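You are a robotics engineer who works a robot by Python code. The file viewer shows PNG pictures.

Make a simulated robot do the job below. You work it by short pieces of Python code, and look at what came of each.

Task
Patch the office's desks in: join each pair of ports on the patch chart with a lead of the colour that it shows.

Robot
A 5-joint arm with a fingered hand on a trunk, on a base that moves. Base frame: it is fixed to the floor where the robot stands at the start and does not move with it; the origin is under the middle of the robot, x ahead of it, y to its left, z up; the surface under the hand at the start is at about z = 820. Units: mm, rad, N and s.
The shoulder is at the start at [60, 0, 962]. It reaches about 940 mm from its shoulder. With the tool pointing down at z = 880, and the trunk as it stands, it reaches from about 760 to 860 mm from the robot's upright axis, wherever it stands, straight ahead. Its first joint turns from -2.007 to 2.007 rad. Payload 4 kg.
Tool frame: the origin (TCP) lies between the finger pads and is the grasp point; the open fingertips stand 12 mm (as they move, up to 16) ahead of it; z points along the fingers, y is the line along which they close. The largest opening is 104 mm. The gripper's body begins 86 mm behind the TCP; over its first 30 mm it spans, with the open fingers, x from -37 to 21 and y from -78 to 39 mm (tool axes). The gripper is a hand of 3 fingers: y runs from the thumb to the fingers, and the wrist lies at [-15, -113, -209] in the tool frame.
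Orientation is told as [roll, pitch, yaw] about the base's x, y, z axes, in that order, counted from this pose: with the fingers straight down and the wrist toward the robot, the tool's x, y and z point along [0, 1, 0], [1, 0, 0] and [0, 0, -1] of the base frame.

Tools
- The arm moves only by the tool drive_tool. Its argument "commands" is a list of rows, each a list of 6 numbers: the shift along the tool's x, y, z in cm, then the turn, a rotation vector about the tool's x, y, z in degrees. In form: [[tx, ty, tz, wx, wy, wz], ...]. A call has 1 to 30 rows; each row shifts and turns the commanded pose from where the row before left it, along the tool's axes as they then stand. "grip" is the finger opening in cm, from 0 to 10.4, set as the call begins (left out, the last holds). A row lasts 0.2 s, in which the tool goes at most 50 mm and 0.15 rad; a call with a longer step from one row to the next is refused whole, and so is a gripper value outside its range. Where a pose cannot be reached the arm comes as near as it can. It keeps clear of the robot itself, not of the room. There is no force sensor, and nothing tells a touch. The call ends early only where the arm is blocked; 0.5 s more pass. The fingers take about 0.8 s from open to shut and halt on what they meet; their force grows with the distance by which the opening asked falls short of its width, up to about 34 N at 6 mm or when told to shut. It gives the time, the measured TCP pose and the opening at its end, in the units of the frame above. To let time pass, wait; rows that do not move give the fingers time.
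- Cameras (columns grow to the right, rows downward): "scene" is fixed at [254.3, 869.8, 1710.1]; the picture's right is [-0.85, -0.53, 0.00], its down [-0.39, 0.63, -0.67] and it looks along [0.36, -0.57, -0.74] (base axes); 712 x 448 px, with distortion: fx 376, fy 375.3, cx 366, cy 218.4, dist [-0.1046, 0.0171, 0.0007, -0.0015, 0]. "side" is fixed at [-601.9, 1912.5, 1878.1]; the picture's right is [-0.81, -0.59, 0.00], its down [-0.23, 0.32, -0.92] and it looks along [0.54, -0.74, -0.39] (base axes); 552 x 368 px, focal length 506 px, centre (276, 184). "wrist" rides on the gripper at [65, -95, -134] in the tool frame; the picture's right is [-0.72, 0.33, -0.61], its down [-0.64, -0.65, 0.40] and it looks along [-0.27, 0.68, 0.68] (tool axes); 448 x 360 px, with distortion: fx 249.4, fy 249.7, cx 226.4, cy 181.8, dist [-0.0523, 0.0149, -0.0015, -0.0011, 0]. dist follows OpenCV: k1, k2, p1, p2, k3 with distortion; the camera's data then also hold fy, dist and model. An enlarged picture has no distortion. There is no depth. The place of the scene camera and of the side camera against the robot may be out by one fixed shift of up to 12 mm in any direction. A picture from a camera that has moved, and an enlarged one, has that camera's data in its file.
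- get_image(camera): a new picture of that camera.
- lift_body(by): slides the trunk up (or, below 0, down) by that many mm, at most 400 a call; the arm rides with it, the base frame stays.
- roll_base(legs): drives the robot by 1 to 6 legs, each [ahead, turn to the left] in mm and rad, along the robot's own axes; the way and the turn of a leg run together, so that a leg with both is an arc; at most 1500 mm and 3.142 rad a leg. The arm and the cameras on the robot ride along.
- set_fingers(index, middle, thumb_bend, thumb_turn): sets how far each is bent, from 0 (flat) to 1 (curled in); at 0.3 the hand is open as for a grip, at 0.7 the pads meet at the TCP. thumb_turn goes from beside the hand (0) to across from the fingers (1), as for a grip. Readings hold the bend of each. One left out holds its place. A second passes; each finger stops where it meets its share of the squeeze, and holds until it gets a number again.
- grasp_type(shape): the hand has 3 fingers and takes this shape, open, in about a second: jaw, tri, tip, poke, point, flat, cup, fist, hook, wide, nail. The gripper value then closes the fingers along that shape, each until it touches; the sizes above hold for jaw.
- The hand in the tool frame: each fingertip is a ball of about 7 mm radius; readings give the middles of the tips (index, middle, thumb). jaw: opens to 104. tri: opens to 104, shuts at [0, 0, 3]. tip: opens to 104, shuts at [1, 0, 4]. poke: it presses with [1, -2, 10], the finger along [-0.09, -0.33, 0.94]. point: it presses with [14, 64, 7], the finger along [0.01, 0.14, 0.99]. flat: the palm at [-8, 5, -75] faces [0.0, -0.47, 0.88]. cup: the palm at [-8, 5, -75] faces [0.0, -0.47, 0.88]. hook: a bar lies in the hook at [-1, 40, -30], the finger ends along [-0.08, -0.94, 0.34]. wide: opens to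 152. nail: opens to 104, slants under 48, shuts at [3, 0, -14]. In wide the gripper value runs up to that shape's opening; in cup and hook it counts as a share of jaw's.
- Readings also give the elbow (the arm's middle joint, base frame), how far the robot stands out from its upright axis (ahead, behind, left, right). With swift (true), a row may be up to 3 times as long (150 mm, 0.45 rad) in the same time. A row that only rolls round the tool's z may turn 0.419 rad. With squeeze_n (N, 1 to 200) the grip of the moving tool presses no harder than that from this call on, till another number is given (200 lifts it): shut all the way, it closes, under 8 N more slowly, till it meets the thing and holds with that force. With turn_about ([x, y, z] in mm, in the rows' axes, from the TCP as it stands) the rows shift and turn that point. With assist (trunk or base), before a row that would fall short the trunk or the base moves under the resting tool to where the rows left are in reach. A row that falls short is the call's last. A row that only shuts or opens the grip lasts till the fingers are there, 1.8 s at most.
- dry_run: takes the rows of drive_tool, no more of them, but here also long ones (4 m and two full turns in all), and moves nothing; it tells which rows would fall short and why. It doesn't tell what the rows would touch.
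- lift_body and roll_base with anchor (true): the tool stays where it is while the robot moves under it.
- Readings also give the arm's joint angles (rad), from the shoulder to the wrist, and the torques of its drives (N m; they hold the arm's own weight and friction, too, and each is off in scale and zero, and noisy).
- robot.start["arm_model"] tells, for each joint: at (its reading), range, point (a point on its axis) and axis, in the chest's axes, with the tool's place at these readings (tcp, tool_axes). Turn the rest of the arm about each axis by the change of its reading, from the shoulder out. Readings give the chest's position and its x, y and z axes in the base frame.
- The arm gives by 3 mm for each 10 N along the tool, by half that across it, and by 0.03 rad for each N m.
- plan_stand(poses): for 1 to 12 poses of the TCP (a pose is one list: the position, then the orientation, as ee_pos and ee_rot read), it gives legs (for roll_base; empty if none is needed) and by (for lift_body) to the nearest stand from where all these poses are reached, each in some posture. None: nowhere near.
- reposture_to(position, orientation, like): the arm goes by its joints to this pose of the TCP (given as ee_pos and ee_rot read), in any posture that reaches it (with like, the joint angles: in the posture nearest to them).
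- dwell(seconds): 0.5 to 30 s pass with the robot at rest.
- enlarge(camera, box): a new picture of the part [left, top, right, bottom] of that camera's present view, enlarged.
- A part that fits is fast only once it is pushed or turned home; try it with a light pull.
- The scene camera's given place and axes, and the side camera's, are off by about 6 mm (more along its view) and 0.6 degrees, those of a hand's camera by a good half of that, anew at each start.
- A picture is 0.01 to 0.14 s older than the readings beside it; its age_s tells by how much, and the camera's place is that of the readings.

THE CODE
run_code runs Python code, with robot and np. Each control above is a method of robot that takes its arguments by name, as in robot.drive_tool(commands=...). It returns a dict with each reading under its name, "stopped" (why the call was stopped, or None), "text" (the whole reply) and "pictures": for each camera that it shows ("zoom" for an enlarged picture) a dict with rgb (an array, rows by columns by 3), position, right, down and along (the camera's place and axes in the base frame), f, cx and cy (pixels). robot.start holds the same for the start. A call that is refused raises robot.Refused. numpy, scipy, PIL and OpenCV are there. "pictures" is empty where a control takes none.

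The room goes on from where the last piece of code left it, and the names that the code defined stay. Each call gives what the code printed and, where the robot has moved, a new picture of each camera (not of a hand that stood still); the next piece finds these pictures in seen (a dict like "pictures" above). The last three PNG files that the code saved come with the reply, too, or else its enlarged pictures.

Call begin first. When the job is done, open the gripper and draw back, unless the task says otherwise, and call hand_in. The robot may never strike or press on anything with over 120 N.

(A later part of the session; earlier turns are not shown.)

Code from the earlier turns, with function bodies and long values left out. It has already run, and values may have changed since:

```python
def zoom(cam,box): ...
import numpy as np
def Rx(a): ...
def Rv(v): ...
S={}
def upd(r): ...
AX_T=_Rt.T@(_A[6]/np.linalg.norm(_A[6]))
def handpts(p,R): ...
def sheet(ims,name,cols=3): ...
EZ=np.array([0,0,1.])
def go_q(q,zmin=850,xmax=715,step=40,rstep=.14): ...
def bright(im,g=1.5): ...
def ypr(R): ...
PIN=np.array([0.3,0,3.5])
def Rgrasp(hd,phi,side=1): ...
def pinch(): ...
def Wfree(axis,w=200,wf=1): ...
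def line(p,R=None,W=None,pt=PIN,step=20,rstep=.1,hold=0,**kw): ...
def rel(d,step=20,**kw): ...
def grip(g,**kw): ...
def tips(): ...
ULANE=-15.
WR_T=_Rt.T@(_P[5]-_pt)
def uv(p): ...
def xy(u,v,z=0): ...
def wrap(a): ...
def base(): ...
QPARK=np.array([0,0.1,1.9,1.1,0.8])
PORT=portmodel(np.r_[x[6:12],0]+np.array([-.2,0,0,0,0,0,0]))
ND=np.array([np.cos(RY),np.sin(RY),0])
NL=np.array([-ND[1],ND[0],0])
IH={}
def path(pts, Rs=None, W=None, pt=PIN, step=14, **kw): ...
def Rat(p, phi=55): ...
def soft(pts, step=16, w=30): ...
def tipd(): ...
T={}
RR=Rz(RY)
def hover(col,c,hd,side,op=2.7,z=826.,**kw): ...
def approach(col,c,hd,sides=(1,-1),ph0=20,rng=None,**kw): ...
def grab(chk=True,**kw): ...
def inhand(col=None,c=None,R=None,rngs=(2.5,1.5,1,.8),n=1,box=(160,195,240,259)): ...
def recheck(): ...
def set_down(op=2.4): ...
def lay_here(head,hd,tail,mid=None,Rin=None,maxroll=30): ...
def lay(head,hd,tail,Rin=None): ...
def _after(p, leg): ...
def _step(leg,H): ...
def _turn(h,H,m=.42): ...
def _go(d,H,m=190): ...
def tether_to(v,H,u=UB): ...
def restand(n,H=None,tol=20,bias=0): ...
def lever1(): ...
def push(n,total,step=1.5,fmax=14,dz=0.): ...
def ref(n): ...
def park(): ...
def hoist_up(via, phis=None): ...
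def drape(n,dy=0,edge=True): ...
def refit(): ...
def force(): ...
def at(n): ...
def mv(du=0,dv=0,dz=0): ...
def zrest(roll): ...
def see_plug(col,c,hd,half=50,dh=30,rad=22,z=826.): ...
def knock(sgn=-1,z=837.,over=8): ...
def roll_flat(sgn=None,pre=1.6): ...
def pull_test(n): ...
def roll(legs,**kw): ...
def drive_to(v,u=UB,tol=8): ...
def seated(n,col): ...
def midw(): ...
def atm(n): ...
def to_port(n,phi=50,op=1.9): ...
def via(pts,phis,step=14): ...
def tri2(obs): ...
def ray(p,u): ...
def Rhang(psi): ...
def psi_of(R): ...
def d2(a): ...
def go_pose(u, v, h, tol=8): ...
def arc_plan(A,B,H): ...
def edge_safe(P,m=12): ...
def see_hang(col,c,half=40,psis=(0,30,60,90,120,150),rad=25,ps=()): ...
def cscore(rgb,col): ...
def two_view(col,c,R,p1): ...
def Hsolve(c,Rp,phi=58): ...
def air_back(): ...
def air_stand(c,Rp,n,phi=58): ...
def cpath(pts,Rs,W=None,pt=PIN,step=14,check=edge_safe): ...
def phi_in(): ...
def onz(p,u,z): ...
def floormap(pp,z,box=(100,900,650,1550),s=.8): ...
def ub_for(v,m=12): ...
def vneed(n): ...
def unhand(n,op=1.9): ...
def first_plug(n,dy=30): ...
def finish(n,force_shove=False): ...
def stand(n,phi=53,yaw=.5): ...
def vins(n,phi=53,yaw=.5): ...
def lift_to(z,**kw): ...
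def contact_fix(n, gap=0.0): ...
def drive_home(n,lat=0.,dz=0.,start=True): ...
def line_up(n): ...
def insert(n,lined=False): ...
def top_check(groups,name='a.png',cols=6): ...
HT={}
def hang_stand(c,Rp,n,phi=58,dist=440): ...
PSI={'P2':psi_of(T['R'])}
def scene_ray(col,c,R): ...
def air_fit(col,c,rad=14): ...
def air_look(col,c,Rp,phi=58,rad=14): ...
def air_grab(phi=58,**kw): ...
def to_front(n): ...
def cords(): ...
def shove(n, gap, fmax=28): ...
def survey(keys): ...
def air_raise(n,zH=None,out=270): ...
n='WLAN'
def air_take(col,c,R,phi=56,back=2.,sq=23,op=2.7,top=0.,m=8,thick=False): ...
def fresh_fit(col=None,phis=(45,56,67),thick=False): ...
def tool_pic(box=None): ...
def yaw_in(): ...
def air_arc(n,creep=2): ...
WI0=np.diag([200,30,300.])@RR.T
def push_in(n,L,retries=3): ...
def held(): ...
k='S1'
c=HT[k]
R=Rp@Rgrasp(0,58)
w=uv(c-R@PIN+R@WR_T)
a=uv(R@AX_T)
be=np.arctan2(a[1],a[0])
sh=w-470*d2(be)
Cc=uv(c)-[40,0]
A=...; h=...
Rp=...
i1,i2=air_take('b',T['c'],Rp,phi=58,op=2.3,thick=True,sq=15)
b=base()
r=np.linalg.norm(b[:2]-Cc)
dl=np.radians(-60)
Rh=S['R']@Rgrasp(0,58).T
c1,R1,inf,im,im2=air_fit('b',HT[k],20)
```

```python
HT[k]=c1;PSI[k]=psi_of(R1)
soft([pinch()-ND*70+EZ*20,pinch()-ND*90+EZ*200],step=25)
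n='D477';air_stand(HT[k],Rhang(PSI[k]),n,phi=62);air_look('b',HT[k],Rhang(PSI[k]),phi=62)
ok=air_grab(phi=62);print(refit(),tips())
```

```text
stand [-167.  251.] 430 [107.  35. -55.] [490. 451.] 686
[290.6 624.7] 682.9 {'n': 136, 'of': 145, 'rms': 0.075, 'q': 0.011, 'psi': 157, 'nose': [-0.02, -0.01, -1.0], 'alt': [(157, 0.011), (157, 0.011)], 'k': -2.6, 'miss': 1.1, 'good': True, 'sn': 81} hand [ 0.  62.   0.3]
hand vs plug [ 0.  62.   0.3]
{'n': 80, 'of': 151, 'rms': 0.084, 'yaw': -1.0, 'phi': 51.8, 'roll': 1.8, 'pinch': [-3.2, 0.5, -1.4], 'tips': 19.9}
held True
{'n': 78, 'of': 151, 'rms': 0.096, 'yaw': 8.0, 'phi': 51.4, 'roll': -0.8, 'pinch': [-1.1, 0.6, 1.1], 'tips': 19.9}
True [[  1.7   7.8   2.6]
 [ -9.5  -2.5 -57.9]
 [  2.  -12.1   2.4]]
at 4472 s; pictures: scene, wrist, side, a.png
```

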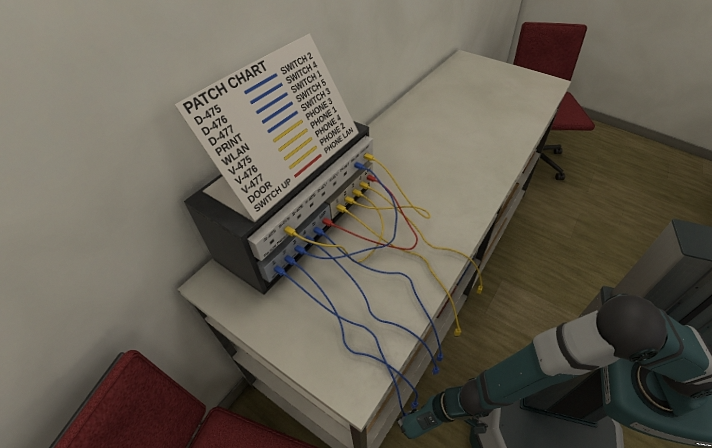

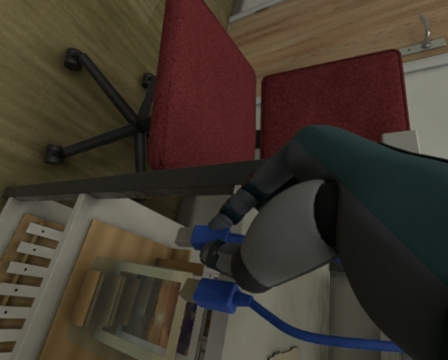

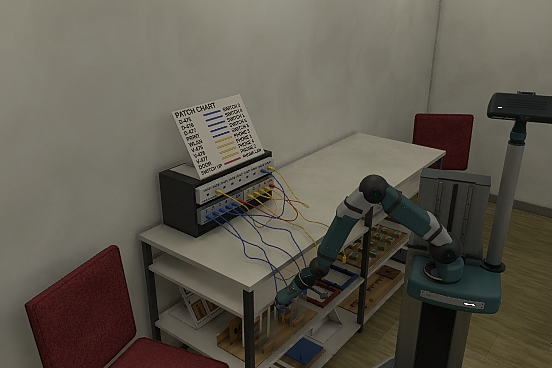

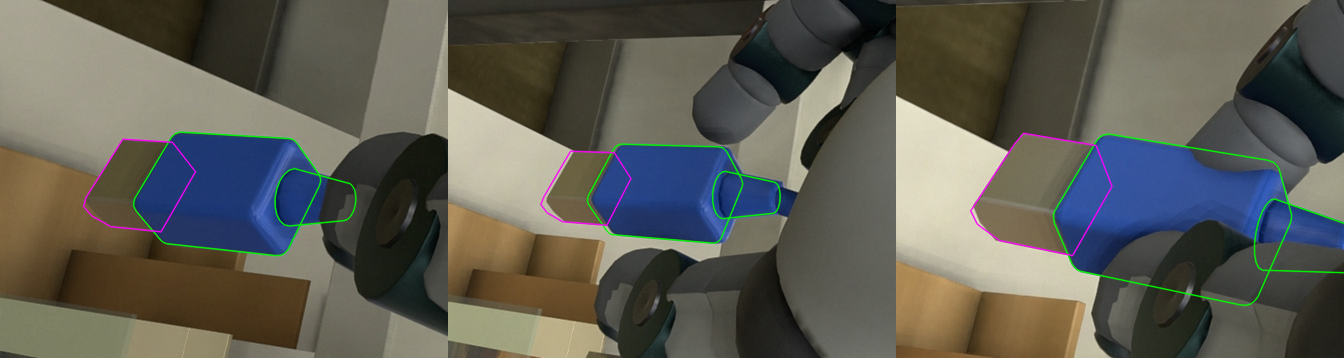

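```python
rel(-ND*20+EZ*8,step=6);upd(robot.dwell(seconds=1.5));print(fresh_fit(phis=(45,54,63)),tips());i1=T['im4']
upd(robot.dwell(seconds=1.5));print(refit(),tips());sheet([i1,T['im4']],'c.png')
```

```text
{'n': 87, 'of': 159, 'rms': 0.079, 'yaw': 13.7, 'phi': 45.9, 'roll': -3.6, 'pinch': [-0.8, 0.6, 1.0], 'tips': 21.5}
True [[  2.8   8.5   3.1]
 [ -8.5  -2.  -58.8]
 [ -3.2 -12.1   2.3]]
{'n': 78, 'of': 156, 'rms': 0.101, 'yaw': -0.4, 'phi': 44.2, 'roll': 3.4, 'pinch': [-1.0, 0.1, 1.0], 'tips': 20.7}
True [[  2.8   8.5   3.1]
 [ -8.5  -2.  -58.8]
 [  2.3 -12.1   1.7]]
at 4480 s; pictures: scene, wrist, side, c.png
```

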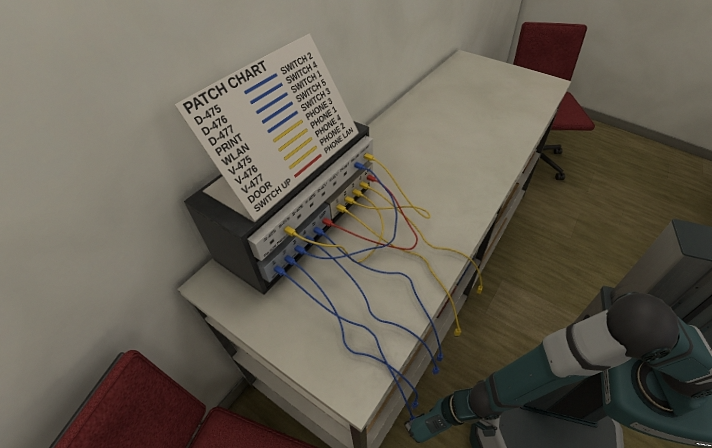

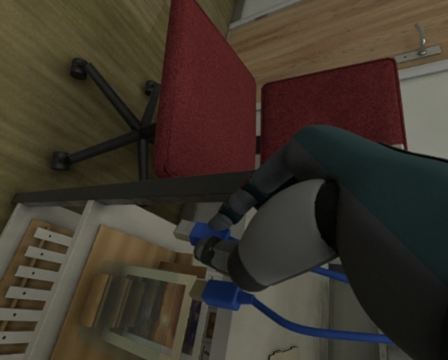

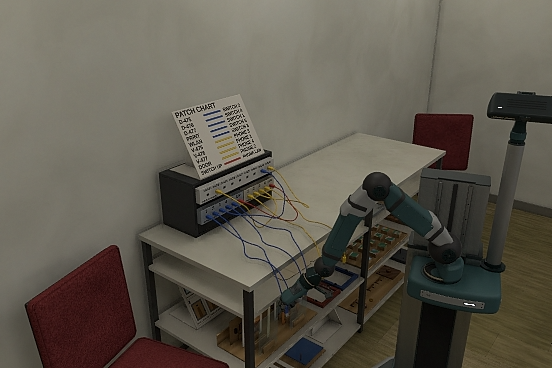

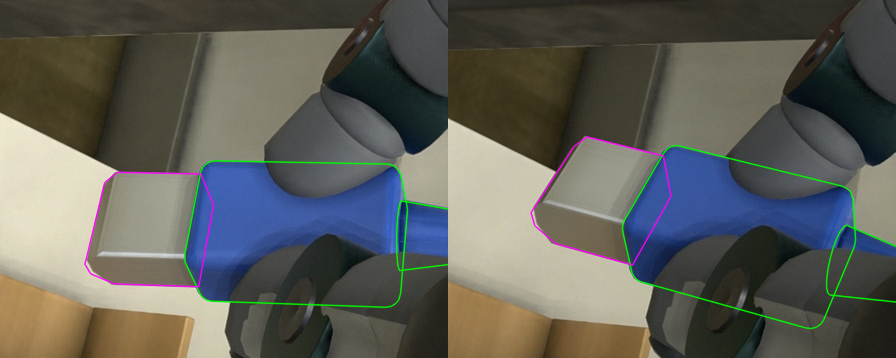

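```python
rel(ND*18-EZ*8,step=6);grip(2.7);upd(robot.dwell(seconds=1.));Rh=S['R']@Rgrasp(0,62).T;rel(Rh[:,2]*28+EZ*12,step=8)
air_look('b',HT[k],Rhang(PSI[k]),phi=62)
if abs(T['e'][2])<9:
    ok=air_grab(phi=62,sq=20,back=1.5);print(refit(),tips());upd(robot.dwell(seconds=1.5));print(refit(),tips())
```

```text
[290.1 623. ] 683.3 {'n': 139, 'of': 157, 'rms': 0.078, 'q': 0.016, 'psi': 148, 'nose': [-0.2, 0.08, -0.98], 'alt': [(148, 0.016), (148, 0.018)], 'k': -1.7, 'miss': 0.6, 'good': True, 'sn': 83} hand [-0.  62.  -2.7]
hand vs plug [-0.  62.  -2.7]
{'n': 73, 'of': 149, 'rms': 0.08, 'yaw': 5.0, 'phi': 61.7, 'roll': -1.3, 'pinch': [-1.7, -0.1, 1.3], 'tips': 23.2}
held True
{'n': 73, 'of': 149, 'rms': 0.088, 'yaw': 4.9, 'phi': 61.7, 'roll': -1.4, 'pinch': [-1.7, -0.2, 1.3], 'tips': 23.2}
True [[  1.4   9.6   3.3]
 [ -7.9  -3.2 -57.7]
 [  0.6 -13.5   1.9]]
{'n': 71, 'of': 149, 'rms': 0.077, 'yaw': 4.7, 'phi': 61.5, 'roll': -1.0, 'pinch': [-1.7, -0.2, 1.1], 'tips': 23.2}
True [[  1.4   9.6   3.3]
 [ -7.7  -3.1 -58.9]
 [  0.6 -13.5   1.9]]
at 4495 s; pictures: scene, wrist, side, a.png
```

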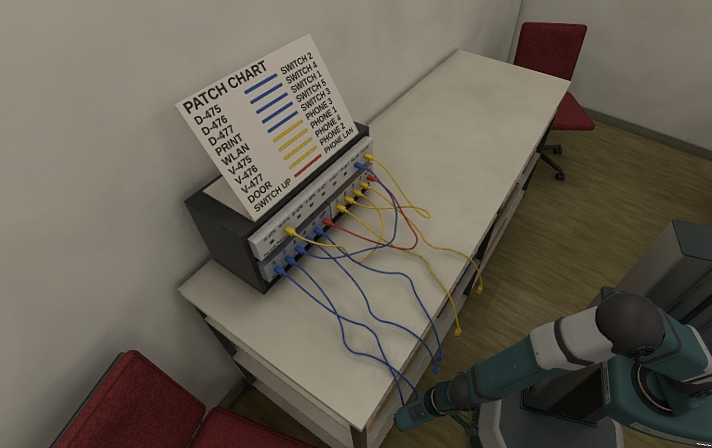

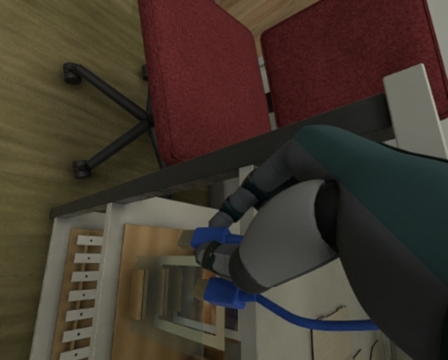

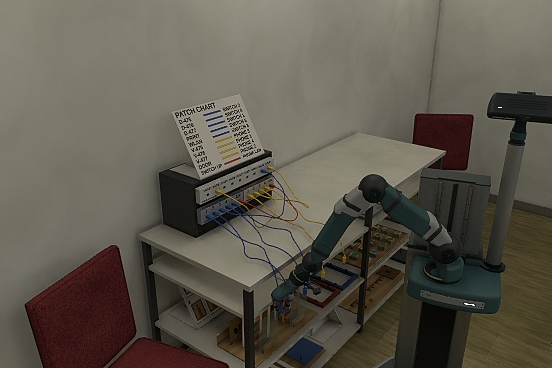

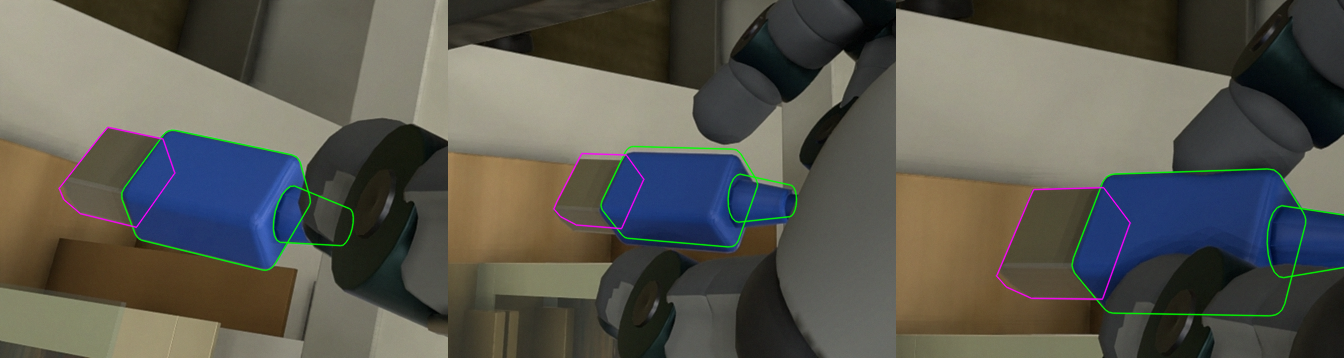

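```python
air_raise(n,out=262);assert refit();i1=bright(zoom('scene',[260,130,520,400])['rgb'])
air_arc(n,creep=4);to_front(n);print(refit(),np.round(vneed(n)),tips());sheet([i1,bright(zoom('scene',[260,130,520,400])['rgb'])],'c.png',2)
```

```text
H [484. 450.] C [484. 450.] r 682 plug [53.2 -0.1 -3.2]
{'n': 77, 'of': 150, 'rms': 0.112, 'yaw': 3.0, 'phi': 54.0, 'roll': 1.8, 'pinch': [-1.5, -0.6, 0.5], 'tips': 23.2}
arc end [-22.99 909.13   0.84] want 44 935
{'n': 80, 'of': 153, 'rms': 0.098, 'yaw': 2.5, 'phi': 46.8, 'roll': 2.4, 'pinch': [-2.8, 0.3, 1.3], 'tips': 24.2}
[ 42.19 935.04  -0.01] True [986. 685. -49.]
{'n': 84, 'of': 156, 'rms': 0.122, 'yaw': 2.5, 'phi': 46.7, 'roll': 2.0, 'pinch': [-2.9, -0.0, 0.8], 'tips': 23.4}
True [985. 685. -49.] [[  1.   10.3   4.1]
 [ -7.9  -1.3 -59.5]
 [  0.2 -13.    1.9]]
at 4543 s; pictures: scene, wrist, side, c.png
```

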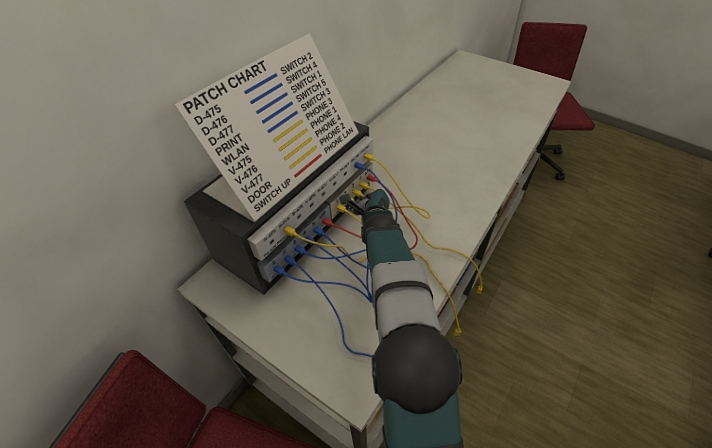

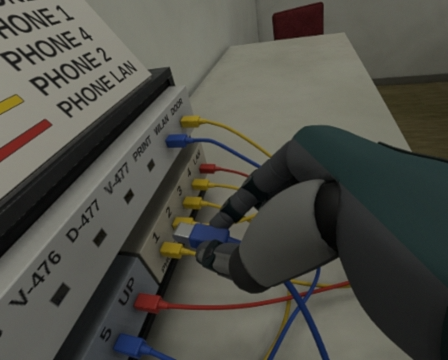

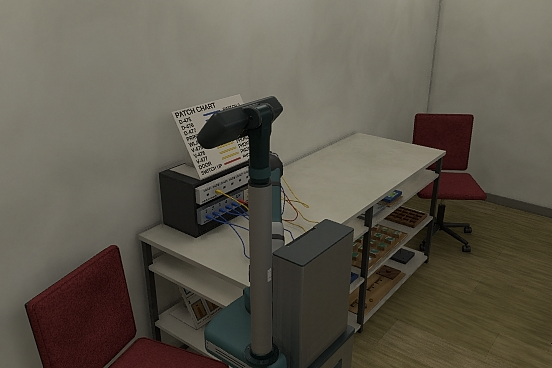

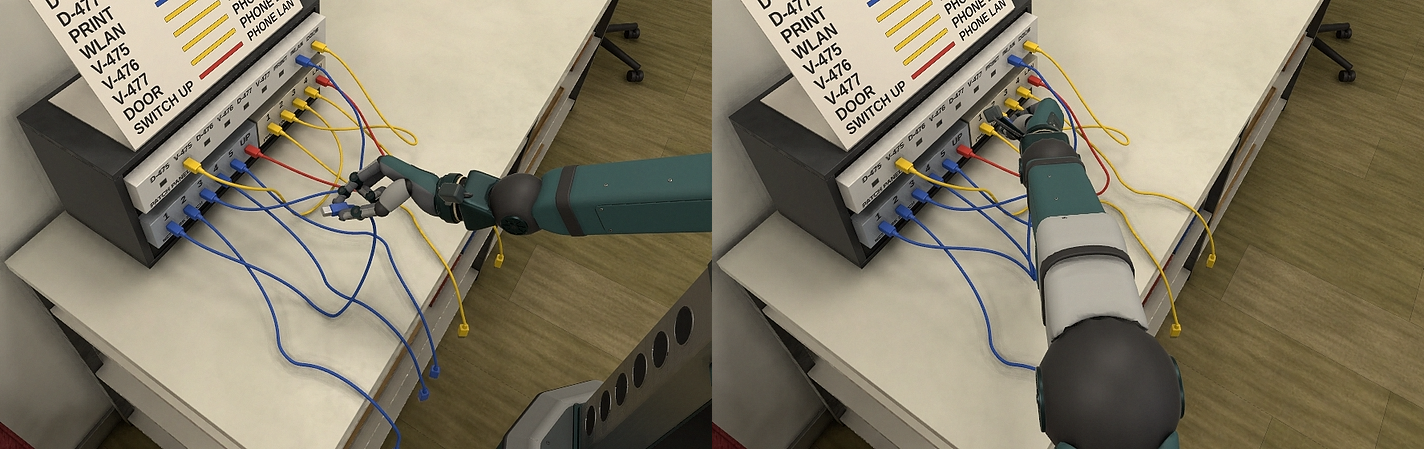

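```python
print(insert(n));roll([[-200,0]]);cords()
```

```text
D477 tip [-47.38   0.29   2.95] ang [ 1.1 -3.7  1. ] off [0.4 0.8 1. ] ['D477', 'V477'] [86, 0.09, 3.3, 42.6, 3.2, [-2.6, -0.5, 0.4]]
D477 tip [-13.29   0.01  -4.43] ang [-1.7 -6.6 -1.2] off [0.3 0.7 0.4] ['D477'] [76, 0.115, 2.1, 46.2, 1.0, [-2.8, -0.1, 0.4]]
D477 tip [-13.31   1.31   0.07] ang [-1.6 -6.9 -0.8] off [ 0.2  1.5 -0.2] ['D477'] [73, 0.109, 2.4, 45.9, 1.2, [-2.8, -0.1, 0.3]]
D477 tip [-10.26   0.26   1.99] ang [-0.8 -7.4 -0.7] off [-0.4  0.2 -1.5] ['D477'] [79, 0.116, 2.2, 45.5, 1.8, [-2.8, -0.1, 0.5]]
-30.8/-0.5/0.4:0 -28.8/-0.2/-1.3:-0 -27.5/-0.5/-2.7:3 -26.2/0.2/0.2:4 -24.7/-1.5/-2.8:5 -25.1/-1.1/-0.1:5 -24.6/-0.9/0.1:7 -25.8/-1.0/0.7:8 -22.1/-1.7/-0.7:5 -19.6/-1.3/0.3:5 -19.7/-0.8/1.2:5 -17.6/-1.1/1.0:6 -17.9/-0.5/1.1:7 -16.4/-0.3/1.5:7 -15.6/-0.5/-0.0:8 -14.8/-0.5/1.2:9 -14.3/-0.5/1.2:10 -13.2/-1.9/3.5:12 -12.8/-2.1/3.3:12 | full -15.5
pull -5.2 N moved -0.4
D477 gap 3.8 [ 0.2 -0. ] [-0.3 -1.1  0.1] {'n': 111, 'of': 158, 'rms': 0.149} ['V477']
-37.0/0.1/-0.2:-1 -38.5/0.9/-0.3:3 -36.6/-1.9/0.3:4 -34.2/-1.5/-0.2:4 -33.8/-1.6/-0.5:5 -33.8/-0.3/-0.1:7 -32.3/0.1/-0.3:10 -30.7/-0.0/-0.9:9 -29.0/-1.1/0.6:10 -28.8/-1.1/0.5:11 -29.3/0.2/0.5:14 -28.8/0.3/0.1:15 -28.4/-2.2/0.2:17 -27.3/-0.3/0.5:18 22.3
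D477 gap -0.4 [ 0.4 -0.2] [-0.5 -1.4  0.3] {'n': 116, 'of': 157, 'rms': 0.236} ['V477']
True
at 4600 s; pictures: scene, wrist, side, b.png, c.png
```

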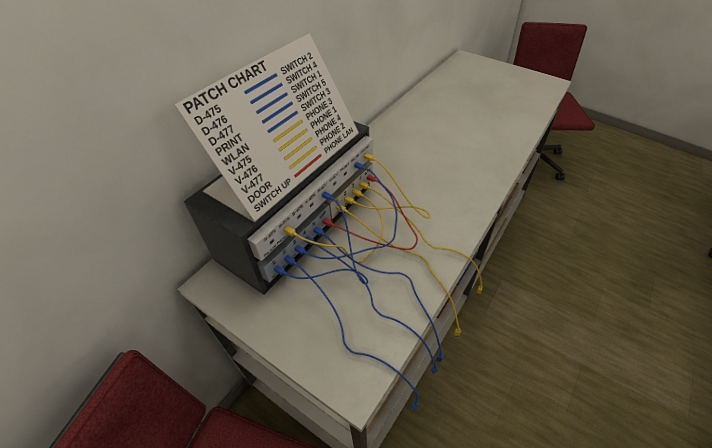

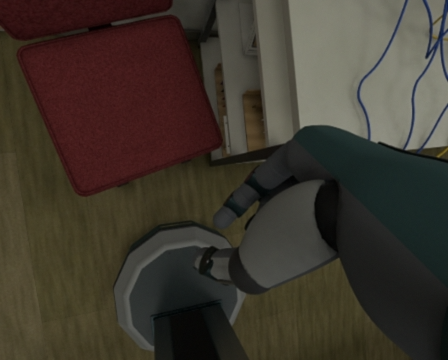

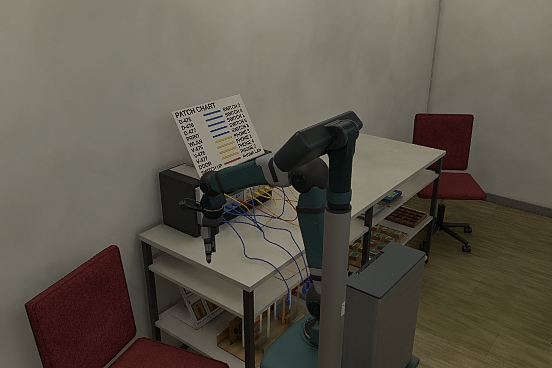

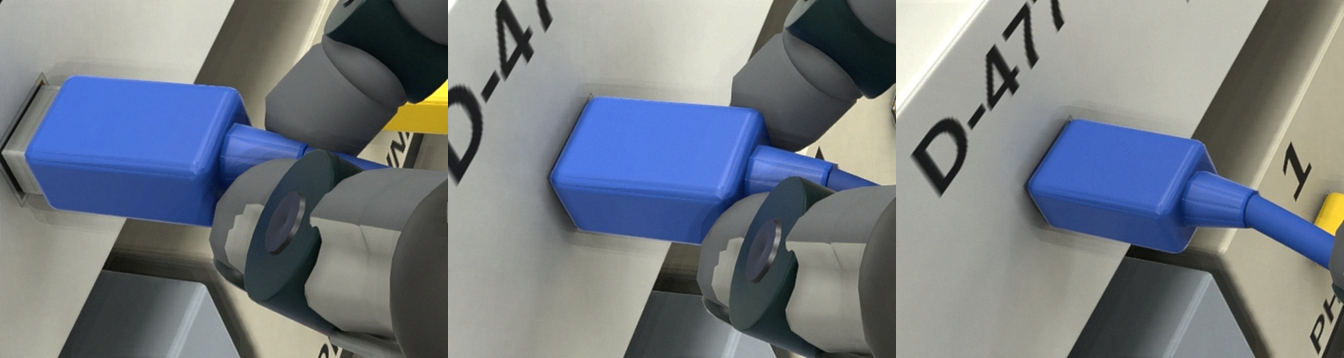

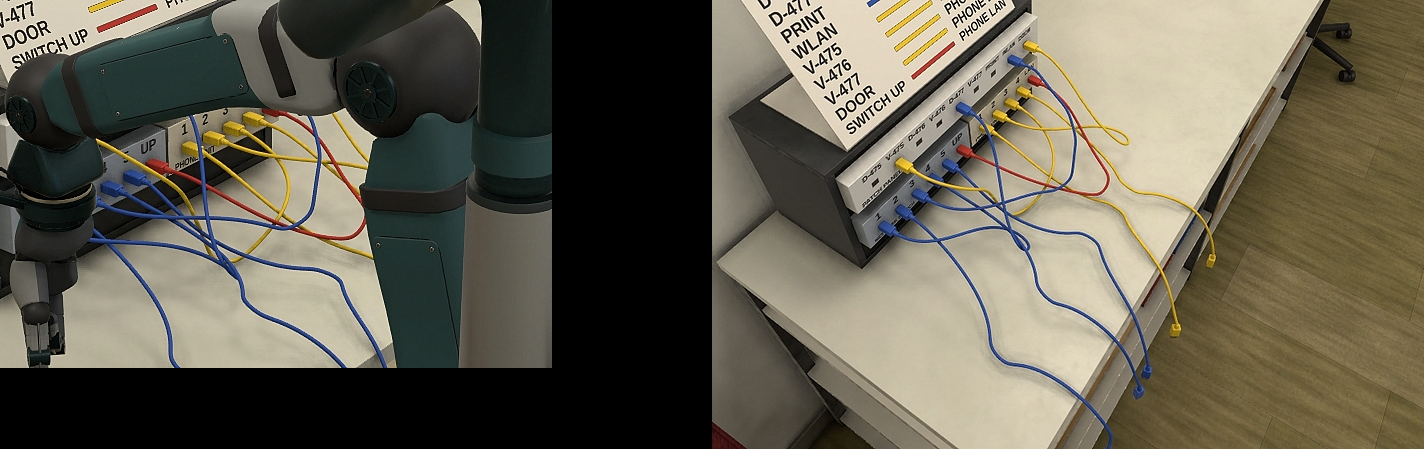

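```python
src='''
def steady():
    a=refit();y,f=yaw_in(),phi_in();upd(robot.dwell(seconds=1.));b=refit()
    return a and b and abs(y-yaw_in())<2.5 and abs(f-phi_in())<2.5 and tipd()>21.5
def air_drop(phi=62):
    grip(2.7);upd(robot.dwell(seconds=1.));Rh=S['R']@Rgrasp(0,phi).T;rel(Rh[:,2]*28+EZ*12,step=8)
def fetch(k,n,phi=63,**kw):
    col='b' if k[0]=='S' else 'Y'
    for it in range(2):
        air_stand(HT[k],Rhang(PSI[k]),n,phi=phi);air_look(col,HT[k],Rhang(PSI[k]),phi=phi);HT[k]=T['c'];PSI[k]=psi_of(T['R'])
        if abs(T['e'][2])<9: break
        soft([pinch()-ND*60+EZ*20,pinch()-ND*70+EZ*170],step=25)
    ok=air_grab(phi=phi,sq=22,back=1.5,**kw);ok=ok and steady();print('steady',ok,tips());return ok
'''
open('lib14.py','a').write(src);exec(src)
k,n='S4','D476';ok=fetch(k,n,64)
```

```text
stand [-230.  222.] 430 [107.  21. -62.] [492. 448.] 756
[289.1 474.4] 688.4 {'n': 115, 'of': 140, 'rms': 0.079, 'q': 0.021, 'psi': 148, 'nose': [0.01, -0.0, -1.0], 'alt': [(148, 0.021), (34, 0.043)], 'k': 1.8, 'miss': 0.7, 'good': True, 'sn': 68} hand [-0.  64.  -6.3]
hand vs plug [-0.  64.  -6.3]
{'n': 74, 'of': 147, 'rms': 0.076, 'yaw': 6.4, 'phi': 61.6, 'roll': -0.7, 'pinch': [-1.0, -0.2, 1.0], 'tips': 23.4}
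held True
{'n': 74, 'of': 147, 'rms': 0.083, 'yaw': 6.3, 'phi': 61.7, 'roll': -0.6, 'pinch': [-0.9, -0.2, 0.9], 'tips': 23.4}
{'n': 74, 'of': 147, 'rms': 0.08, 'yaw': 6.3, 'phi': 61.7, 'roll': -0.6, 'pinch': [-0.9, -0.2, 0.9], 'tips': 23.4}
steady True [[  2.1  11.5   3.8]
 [ -8.3  -2.6 -58.6]
 [  0.  -11.8   2.6]]
at 4630 s; pictures: scene, wrist, side, a.png
```

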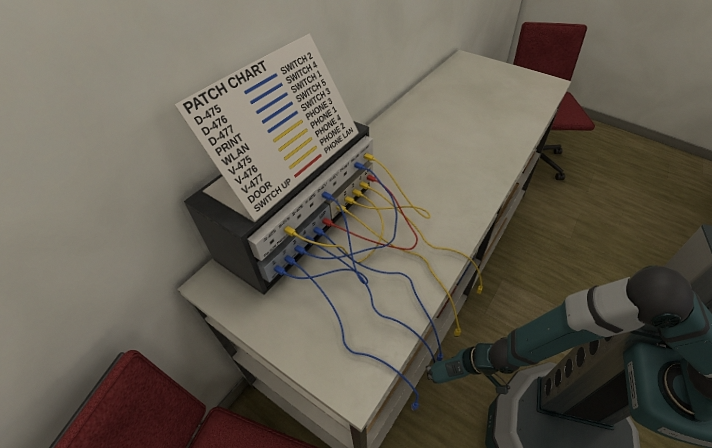

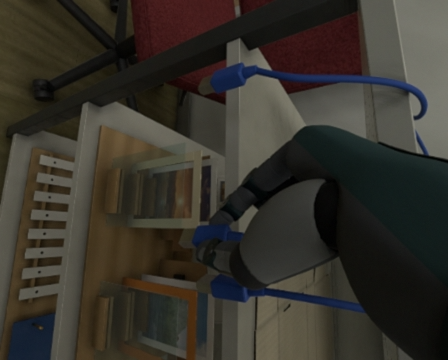

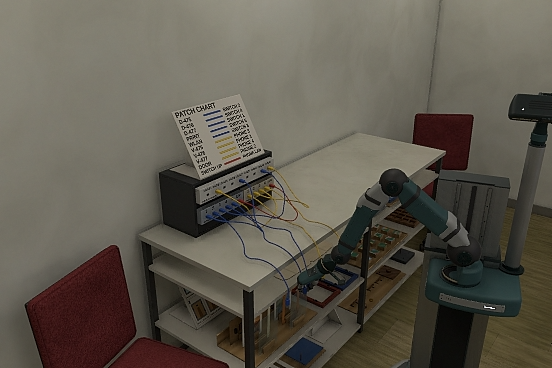

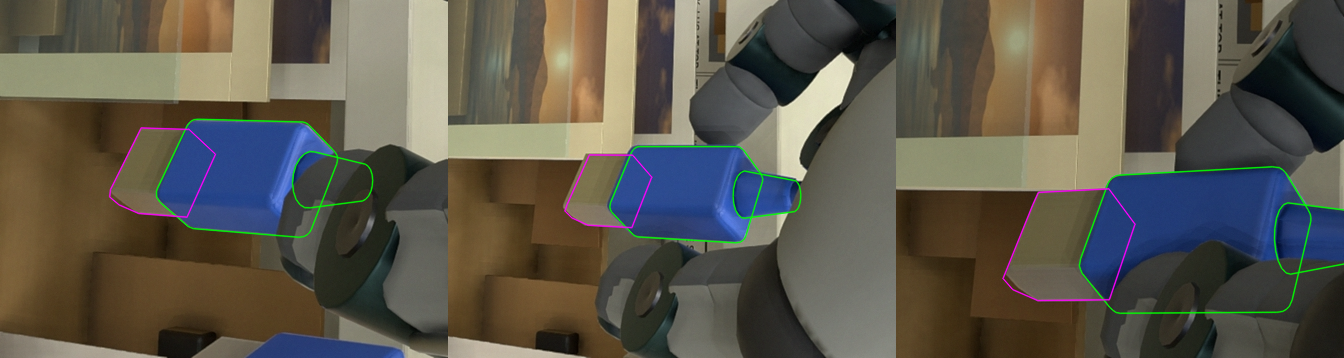

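```python
src='''
def air_raise(n,zH=1050,out=262,up=32):
    u,v=uv(pinch());z=pinch()[2];b=base();Bv=np.array([-50,vins(n,55,2)-10])
    hd=d2(b[2]);nn=np.array([hd[1],-hd[0]]);d=Bv-b[:2];r=d@d/(2*d@nn);C=b[:2]+r*nn;T['arc']=(r,C)
    H=np.r_[min(C[0],540),C[1]];f0=phi_in()
    pts=[xy(min(u-12,out+12),v+3,z+22),xy(out,v+10,830),xy(315,v+5,935),xy((290+H[0])/2+20,(v+H[1])/2,zH-25),xy(*H,zH)]
    cpath(pts,[Rat(p,f0+f) for p,f in zip(pts,(-88,-62,-30,0,up))],check=lambda P:edge_safe(P[3:]));T['H']=pts[-1]
    print('H',np.round(H),'C',np.round(C),'r',round(r),'plug',ypr(RR.T@S['R']@IH['R']))
def to_front(n):
    P=PORT[n];p=P-ND*105+EZ*18;f=max(50,phi_in());m=(pinch()+p)/2;m[2]=max(m[2],p[2]+5)
    path([m,p],[Rat(m,f+10),Rat(p,f)],Wfree(EZ,60,10),step=14)
def bring(n):
    air_raise(n);assert refit();i1=bright(zoom('scene',[260,130,520,400])['rgb'])
    air_arc(n,creep=3);to_front(n);print(refit(),np.round(vneed(n)));sheet([i1,bright(zoom('scene',[260,130,520,400])['rgb'])],'c.png',2)
'''
open('lib14.py','a').write(src);exec(src)
bring(n)
```

```text
H [525. 465.] C [525. 465.] r 787 plug [ 54.  -31.6  -7.4]
{'n': 69, 'of': 144, 'rms': 0.1, 'yaw': 3.6, 'phi': 63.6, 'roll': 2.1, 'pinch': [-0.8, 0.1, 0.8], 'tips': 23.7}
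arc end [-73.17 970.51   0.86] want 44 972
{'n': 26, 'of': 68, 'rms': 0.167, 'yaw': -76.9, 'phi': 88.4, 'roll': -75.4, 'pinch': [13.9, -0.6, -6.8], 'tips': 22.5}
[ 45.16 969.79   0.  ] False [508. 406.  -9.]
{'n': 74, 'of': 146, 'rms': 0.09, 'yaw': 1.4, 'phi': 61.2, 'roll': -0.2, 'pinch': [-1.5, 0.0, 0.5], 'tips': 22.5}
True [932. 558. -42.]
at 4665 s; pictures: scene, wrist, side, c.png
```

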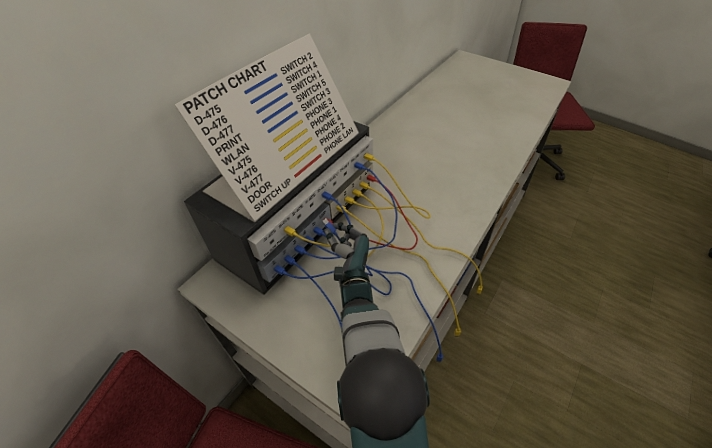

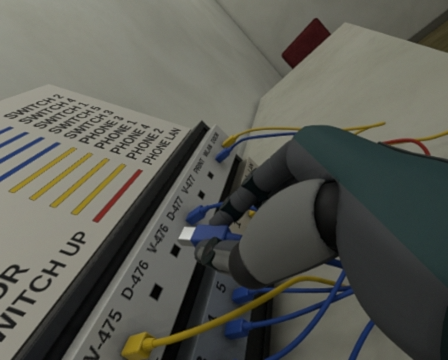

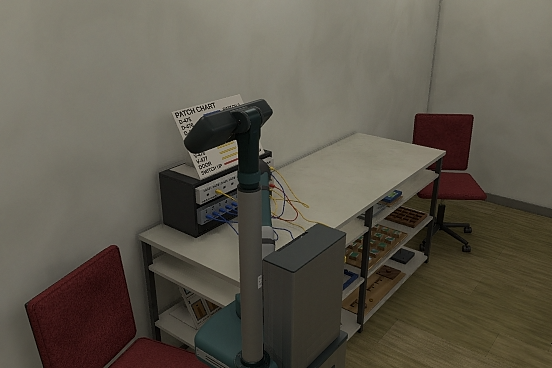

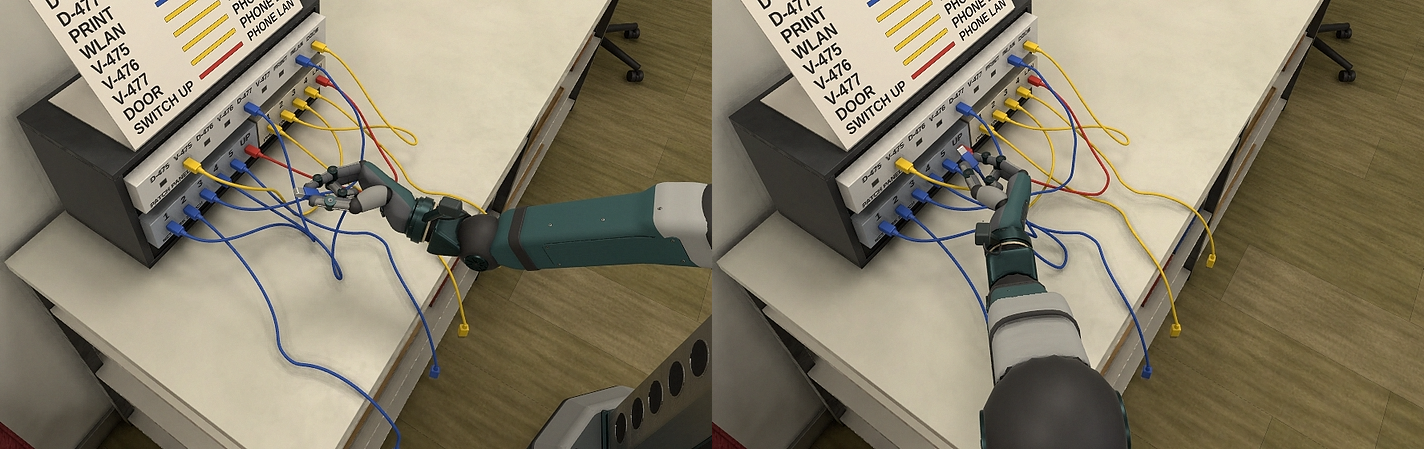

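```python
src='''
_refit=refit
def refit():
    old=dict(IH);ok=_refit()
    if not ok: IH.update(old)
    return ok
def to_front(n):
    P=PORT[n];p=P-ND*105+EZ*18;f=float(np.clip(phi_in(),50,60));m=(pinch()+p)/2;m[2]=max(m[2],p[2]+5)
    path([m,p],[Rat(m,f+10),Rat(p,f)],Wfree(EZ,60,10),step=14)
'''
open('lib14.py','a').write(src);exec(src)
to_front(n);print(refit(),np.round(vneed(n)));print(insert(n));roll([[-200,0]]);cords()
```

```text
{'n': 71, 'of': 147, 'rms': 0.073, 'yaw': 2.2, 'phi': 58.4, 'roll': 0.4, 'pinch': [-1.5, 0.0, 0.6], 'tips': 22.5}
True [963. 581. -43.]
D476 tip [-43.96  -1.12  -2.08] ang [-0.3  6.7 -0.2] off [-0.1 -0.6 -0.2] ['D476', 'V476'] [75, 0.069, 2.2, 58.3, 0.1, [-1.4, -0.0, 0.4]]
D476 tip [-15.51   1.14   0.85] ang [-0.1  3.8  0.8] off [ 0.1  0.6 -0. ] ['D476'] [70, 0.073, 3.2, 59.1, 0.7, [-0.9, -0.3, -0.5]]
D476 tip [-12.61   0.42   1.75] ang [-0.3  3.5  0.5] off [0.1 0.1 0.3] ['D476'] [58, 0.058, 2.7, 58.9, 0.4, [-0.8, -0.5, -0.6]]
D476 tip [-10.58   1.15   0.89] ang [1.5 3.2 1.7] off [0.3 0.6 0.6] ['D476'] [56, 0.098, 4.0, 58.6, 2.6, [-0.8, -0.4, -0.7]]
-29.7/-1.2/-0.8:0 -29.1/0.1/-2.1:1 -26.0/-2.8/-1.0:0 -26.1/-0.6/-0.6:2 -24.1/0.1/-0.1:3 -23.8/-0.0/-0.4:4 -20.9/-0.6/-0.7:3 -20.6/-1.0/-0.9:4 -20.4/-0.2/-1.3:8 -19.4/-0.8/-0.2:9 -18.9/-1.1/-0.5:10 -19.7/-2.6/-0.2:12 -19.4/-2.7/-0.5:15 -15.5/-0.3/-0.6:9 -15.2/-0.6/-0.4:9 -14.5/-1.6/-1.9:14 -14.4/-1.6/-2.0:13 -13.2/-0.5/-1.4:15 -11.9/-1.4/-0.5:18 | full -13.7
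pull -5.8 N moved -2.2
D476 gap -0.5 [-0.3  0.2] [ 0.1 -1.  -0.2] {'n': 111, 'of': 154, 'rms': 0.2} []
-36.6/-0.5/-0.5:-0 -36.4/-0.4/-0.7:5 -35.6/0.4/-1.1:7 -31.9/0.7/-0.5:4 -31.5/0.7/-0.0:6 -31.6/0.5/0.4:9 -31.3/-0.2/-0.3:12 -31.3/-0.2/-0.8:16 -30.0/-1.0/-1.9:16 -29.8/-1.1/-1.9:19 -29.0/-0.4/-0.8:19 20.3
D476 gap -0.5 [ 0.2 -0. ] [ 0.5 -1.3  0. ] {'n': 115, 'of': 154, 'rms': 0.182} ['V476']
True
at 4721 s; pictures: scene, wrist, side, b.png, c.png
```

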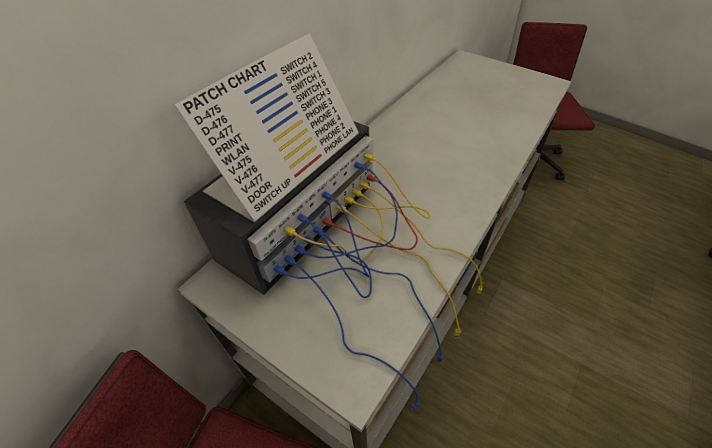

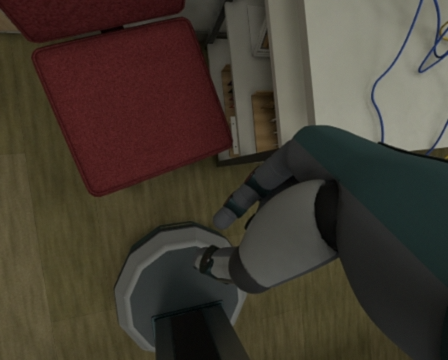

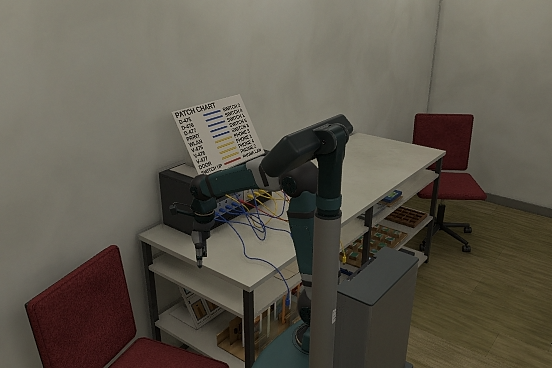

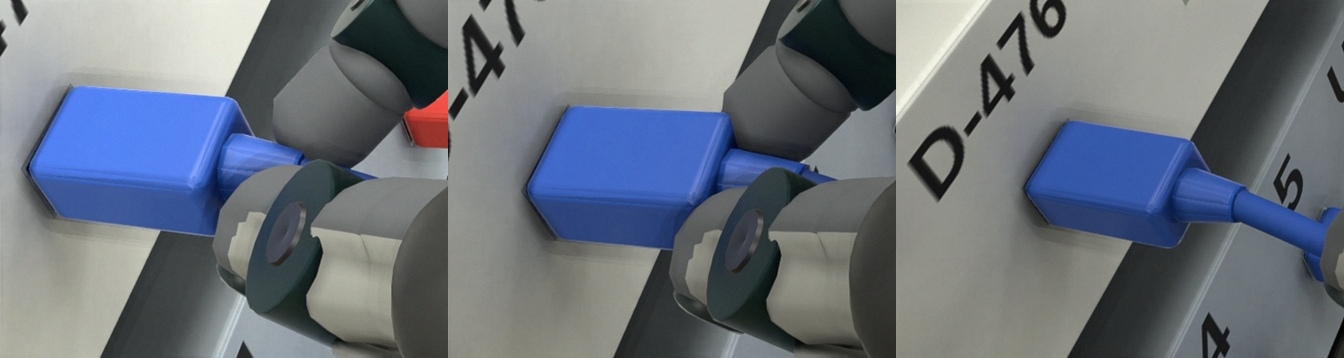

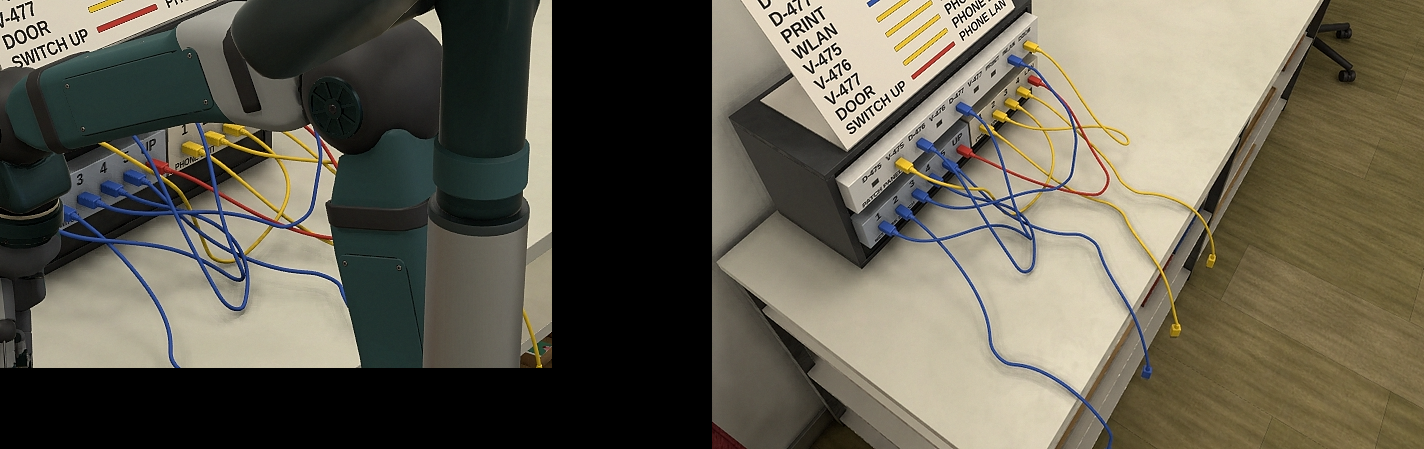

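```python
src='''
def edge_safe(P,m=12):
    for p,R in P:
        H=handpts(p,R);U=H@ND;free=(H[:,2]>700)&(H[:,2]<778)
        if ((U>350-np.where(free,min(m,2),m))&(H[:,2]<845)).any() or U.max()>700: return False
    return True
def line_stand(c,Rp,n,phi,dist=450):
    R=Rp@Rgrasp(0,phi);w=uv(c-R@PIN+R@WR_T);a=uv(R@AX_T);be=np.arctan2(a[1],a[0]);sh=w-dist*d2(be);B=np.array([ULANE-10,vins(n,56,2)]);h=.7
    for k in range(6): A=sh-60*d2(h);h=np.arctan2(*(B-A)[::-1])
    print('stand',np.round(A),np.round(np.degrees([h,be])));go_q(QPARK,zmin=840);lift_to(1080);go_pose(*A,h);lift_to(980)
def line_bring(n,H):
    u,v=uv(pinch());z=pinch()[2];f0=phi_in();H=np.array(H,float);soft([pinch()-ND*(u-250)+EZ*8],step=8)
    pts=[xy(245,v+3,z+30),xy(245,v+10,830),xy(305,v+5,940),(xy(300,v,1000)+H)/2,H]
    cpath(pts,[Rat(p,f0+f) for p,f in zip(pts,(-88,-62,-30,0,25))]);assert refit();i1=bright(zoom('scene',[260,130,520,400])['rgb']);IH['col']=IH['col'].lower()
    soft([H-EZ*30]);lift_to(1080);soft([H])
    uu,vv=stand(n,max(phi_in()-3,46),float(np.clip(yaw_in()-2,0,4)));d=np.array([ULANE-10,vv])-base()[:2]
    _turn(np.arctan2(d[1],d[0]),H);_go(np.linalg.norm(d),H);_turn(0,H);_go(ub_for(base()[1])-base()[0]-1,H);print(base(),vv,refit())
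    to_front(n);print(refit(),np.round(vneed(n)));sheet([i1,bright(zoom('scene',[260,130,520,400])['rgb'])],'c.png',2)
'''
open('lib14.py','a').write(src);exec(src)
k,n='S5','PRINT';line_stand(HT[k],Rhang(112),n,62);air_look('b',HT[k],Rhang(112),phi=62);HT[k]=T['c'];PSI[k]=psi_of(T['R'])
B,q,e=Hsolve(T['c'],T['R'],62);H=handpts(T['c']+EZ*2-B@PIN,B);print(np.round(np.c_[H@ND,H@NL,H[:,2]]).astype(int).tolist())
```

```text
stand [-334.  511.] [ 43. -10.]
[294.5 441.1] 700.3 {'n': 103, 'of': 145, 'rms': 0.067, 'q': 0.029, 'psi': 107, 'nose': [-0.01, 0.01, -1.0], 'alt': [(107, 0.03), (15, 0.051)], 'k': -1.8, 'miss': 1.1, 'good': False, 'sn': 8} hand [ 0.  62.   4.8]
[[296, 437, 695], [319, 449, 698], [271, 429, 699], [329, 485, 731], [340, 457, 746], [245, 452, 731], [253, 432, 742], [328, 520, 765], [346, 476, 789], [217, 426, 812], [198, 474, 785], [326, 469, 811], [141, 529, 786], [174, 542, 786], [165, 510, 778], [158, 529, 818], [160, 478, 899]]
at 4745 s; pictures: scene, wrist, side, a.png
```

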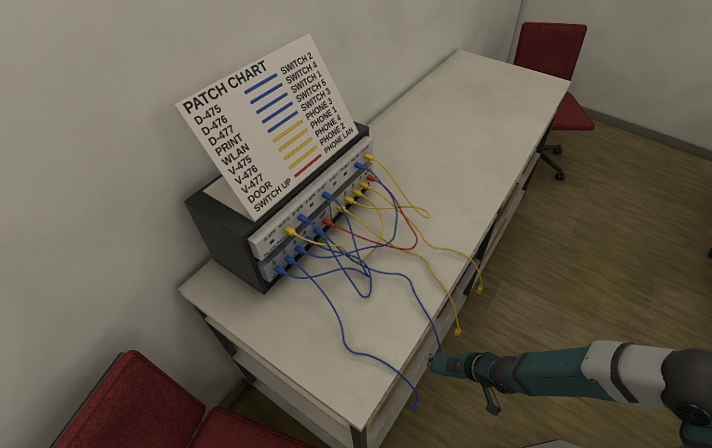

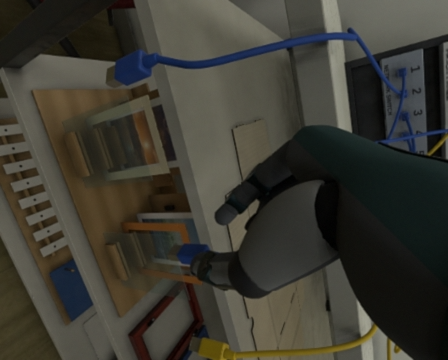

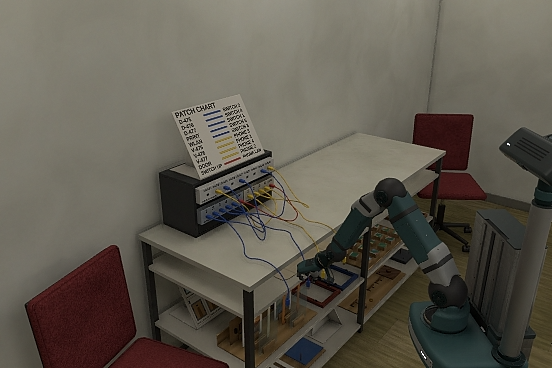

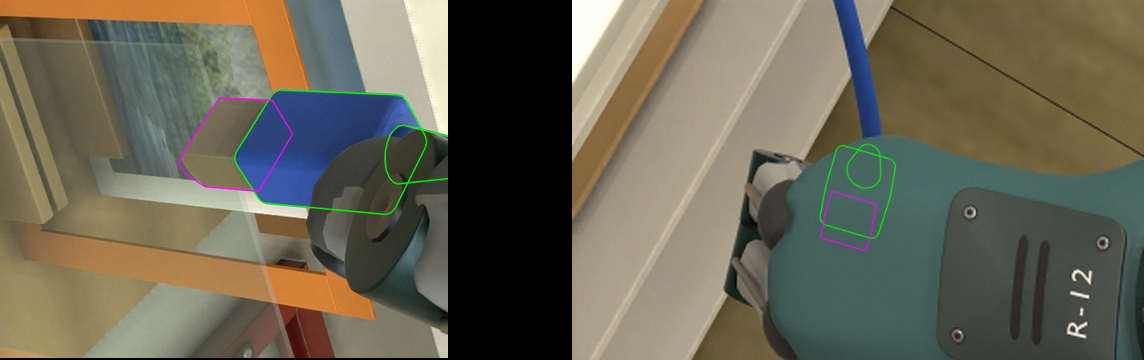

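```python
rel(-ND*75+EZ*25,step=15);upd(robot.dwell(seconds=.5))
c,R,inf,im,im2=air_fit('b',HT[k],10);print(np.round(uv(c),1),c[2],inf);sheet([im,im2],'b.png');assert inf['good']
Rl=Rv(NL*np.radians(-8))@R;B,q,e=Hsolve(c,Rl,62);Rh=B@Rgrasp(0,62).T;hp=c+Rh@[-50,0,36];assert edge_safe([(hp-B@PIN,B)],8);line(hp,B,np.eye(3)*100)
T.update(c=c,R=Rl,inf=inf,im=im,col='b',e=e);print(e)
ok=air_grab(phi=62,sq=22,back=1.5);ok=ok and steady();print('steady',ok,tips())
```

```text
[292.3 442.6] 701.9789106583223 {'n': 97, 'of': 134, 'rms': 0.094, 'q': 0.031, 'psi': 107, 'nose': [0.01, 0.0, -1.0], 'alt': [(8, 0.048), (8, 0.048)], 'k': -2.4, 'miss': 0.8, 'good': True, 'sn': 77}
[ 0.  62.   3.5]
Traceback (most recent call last):
  File "code211", line 5, in <module>
    ok=air_grab(phi=62,sq=22,back=1.5);ok=ok and steady();print('steady',ok,tips())
AssertionError
at 4748 s; pictures: scene, wrist, side, b.png
```

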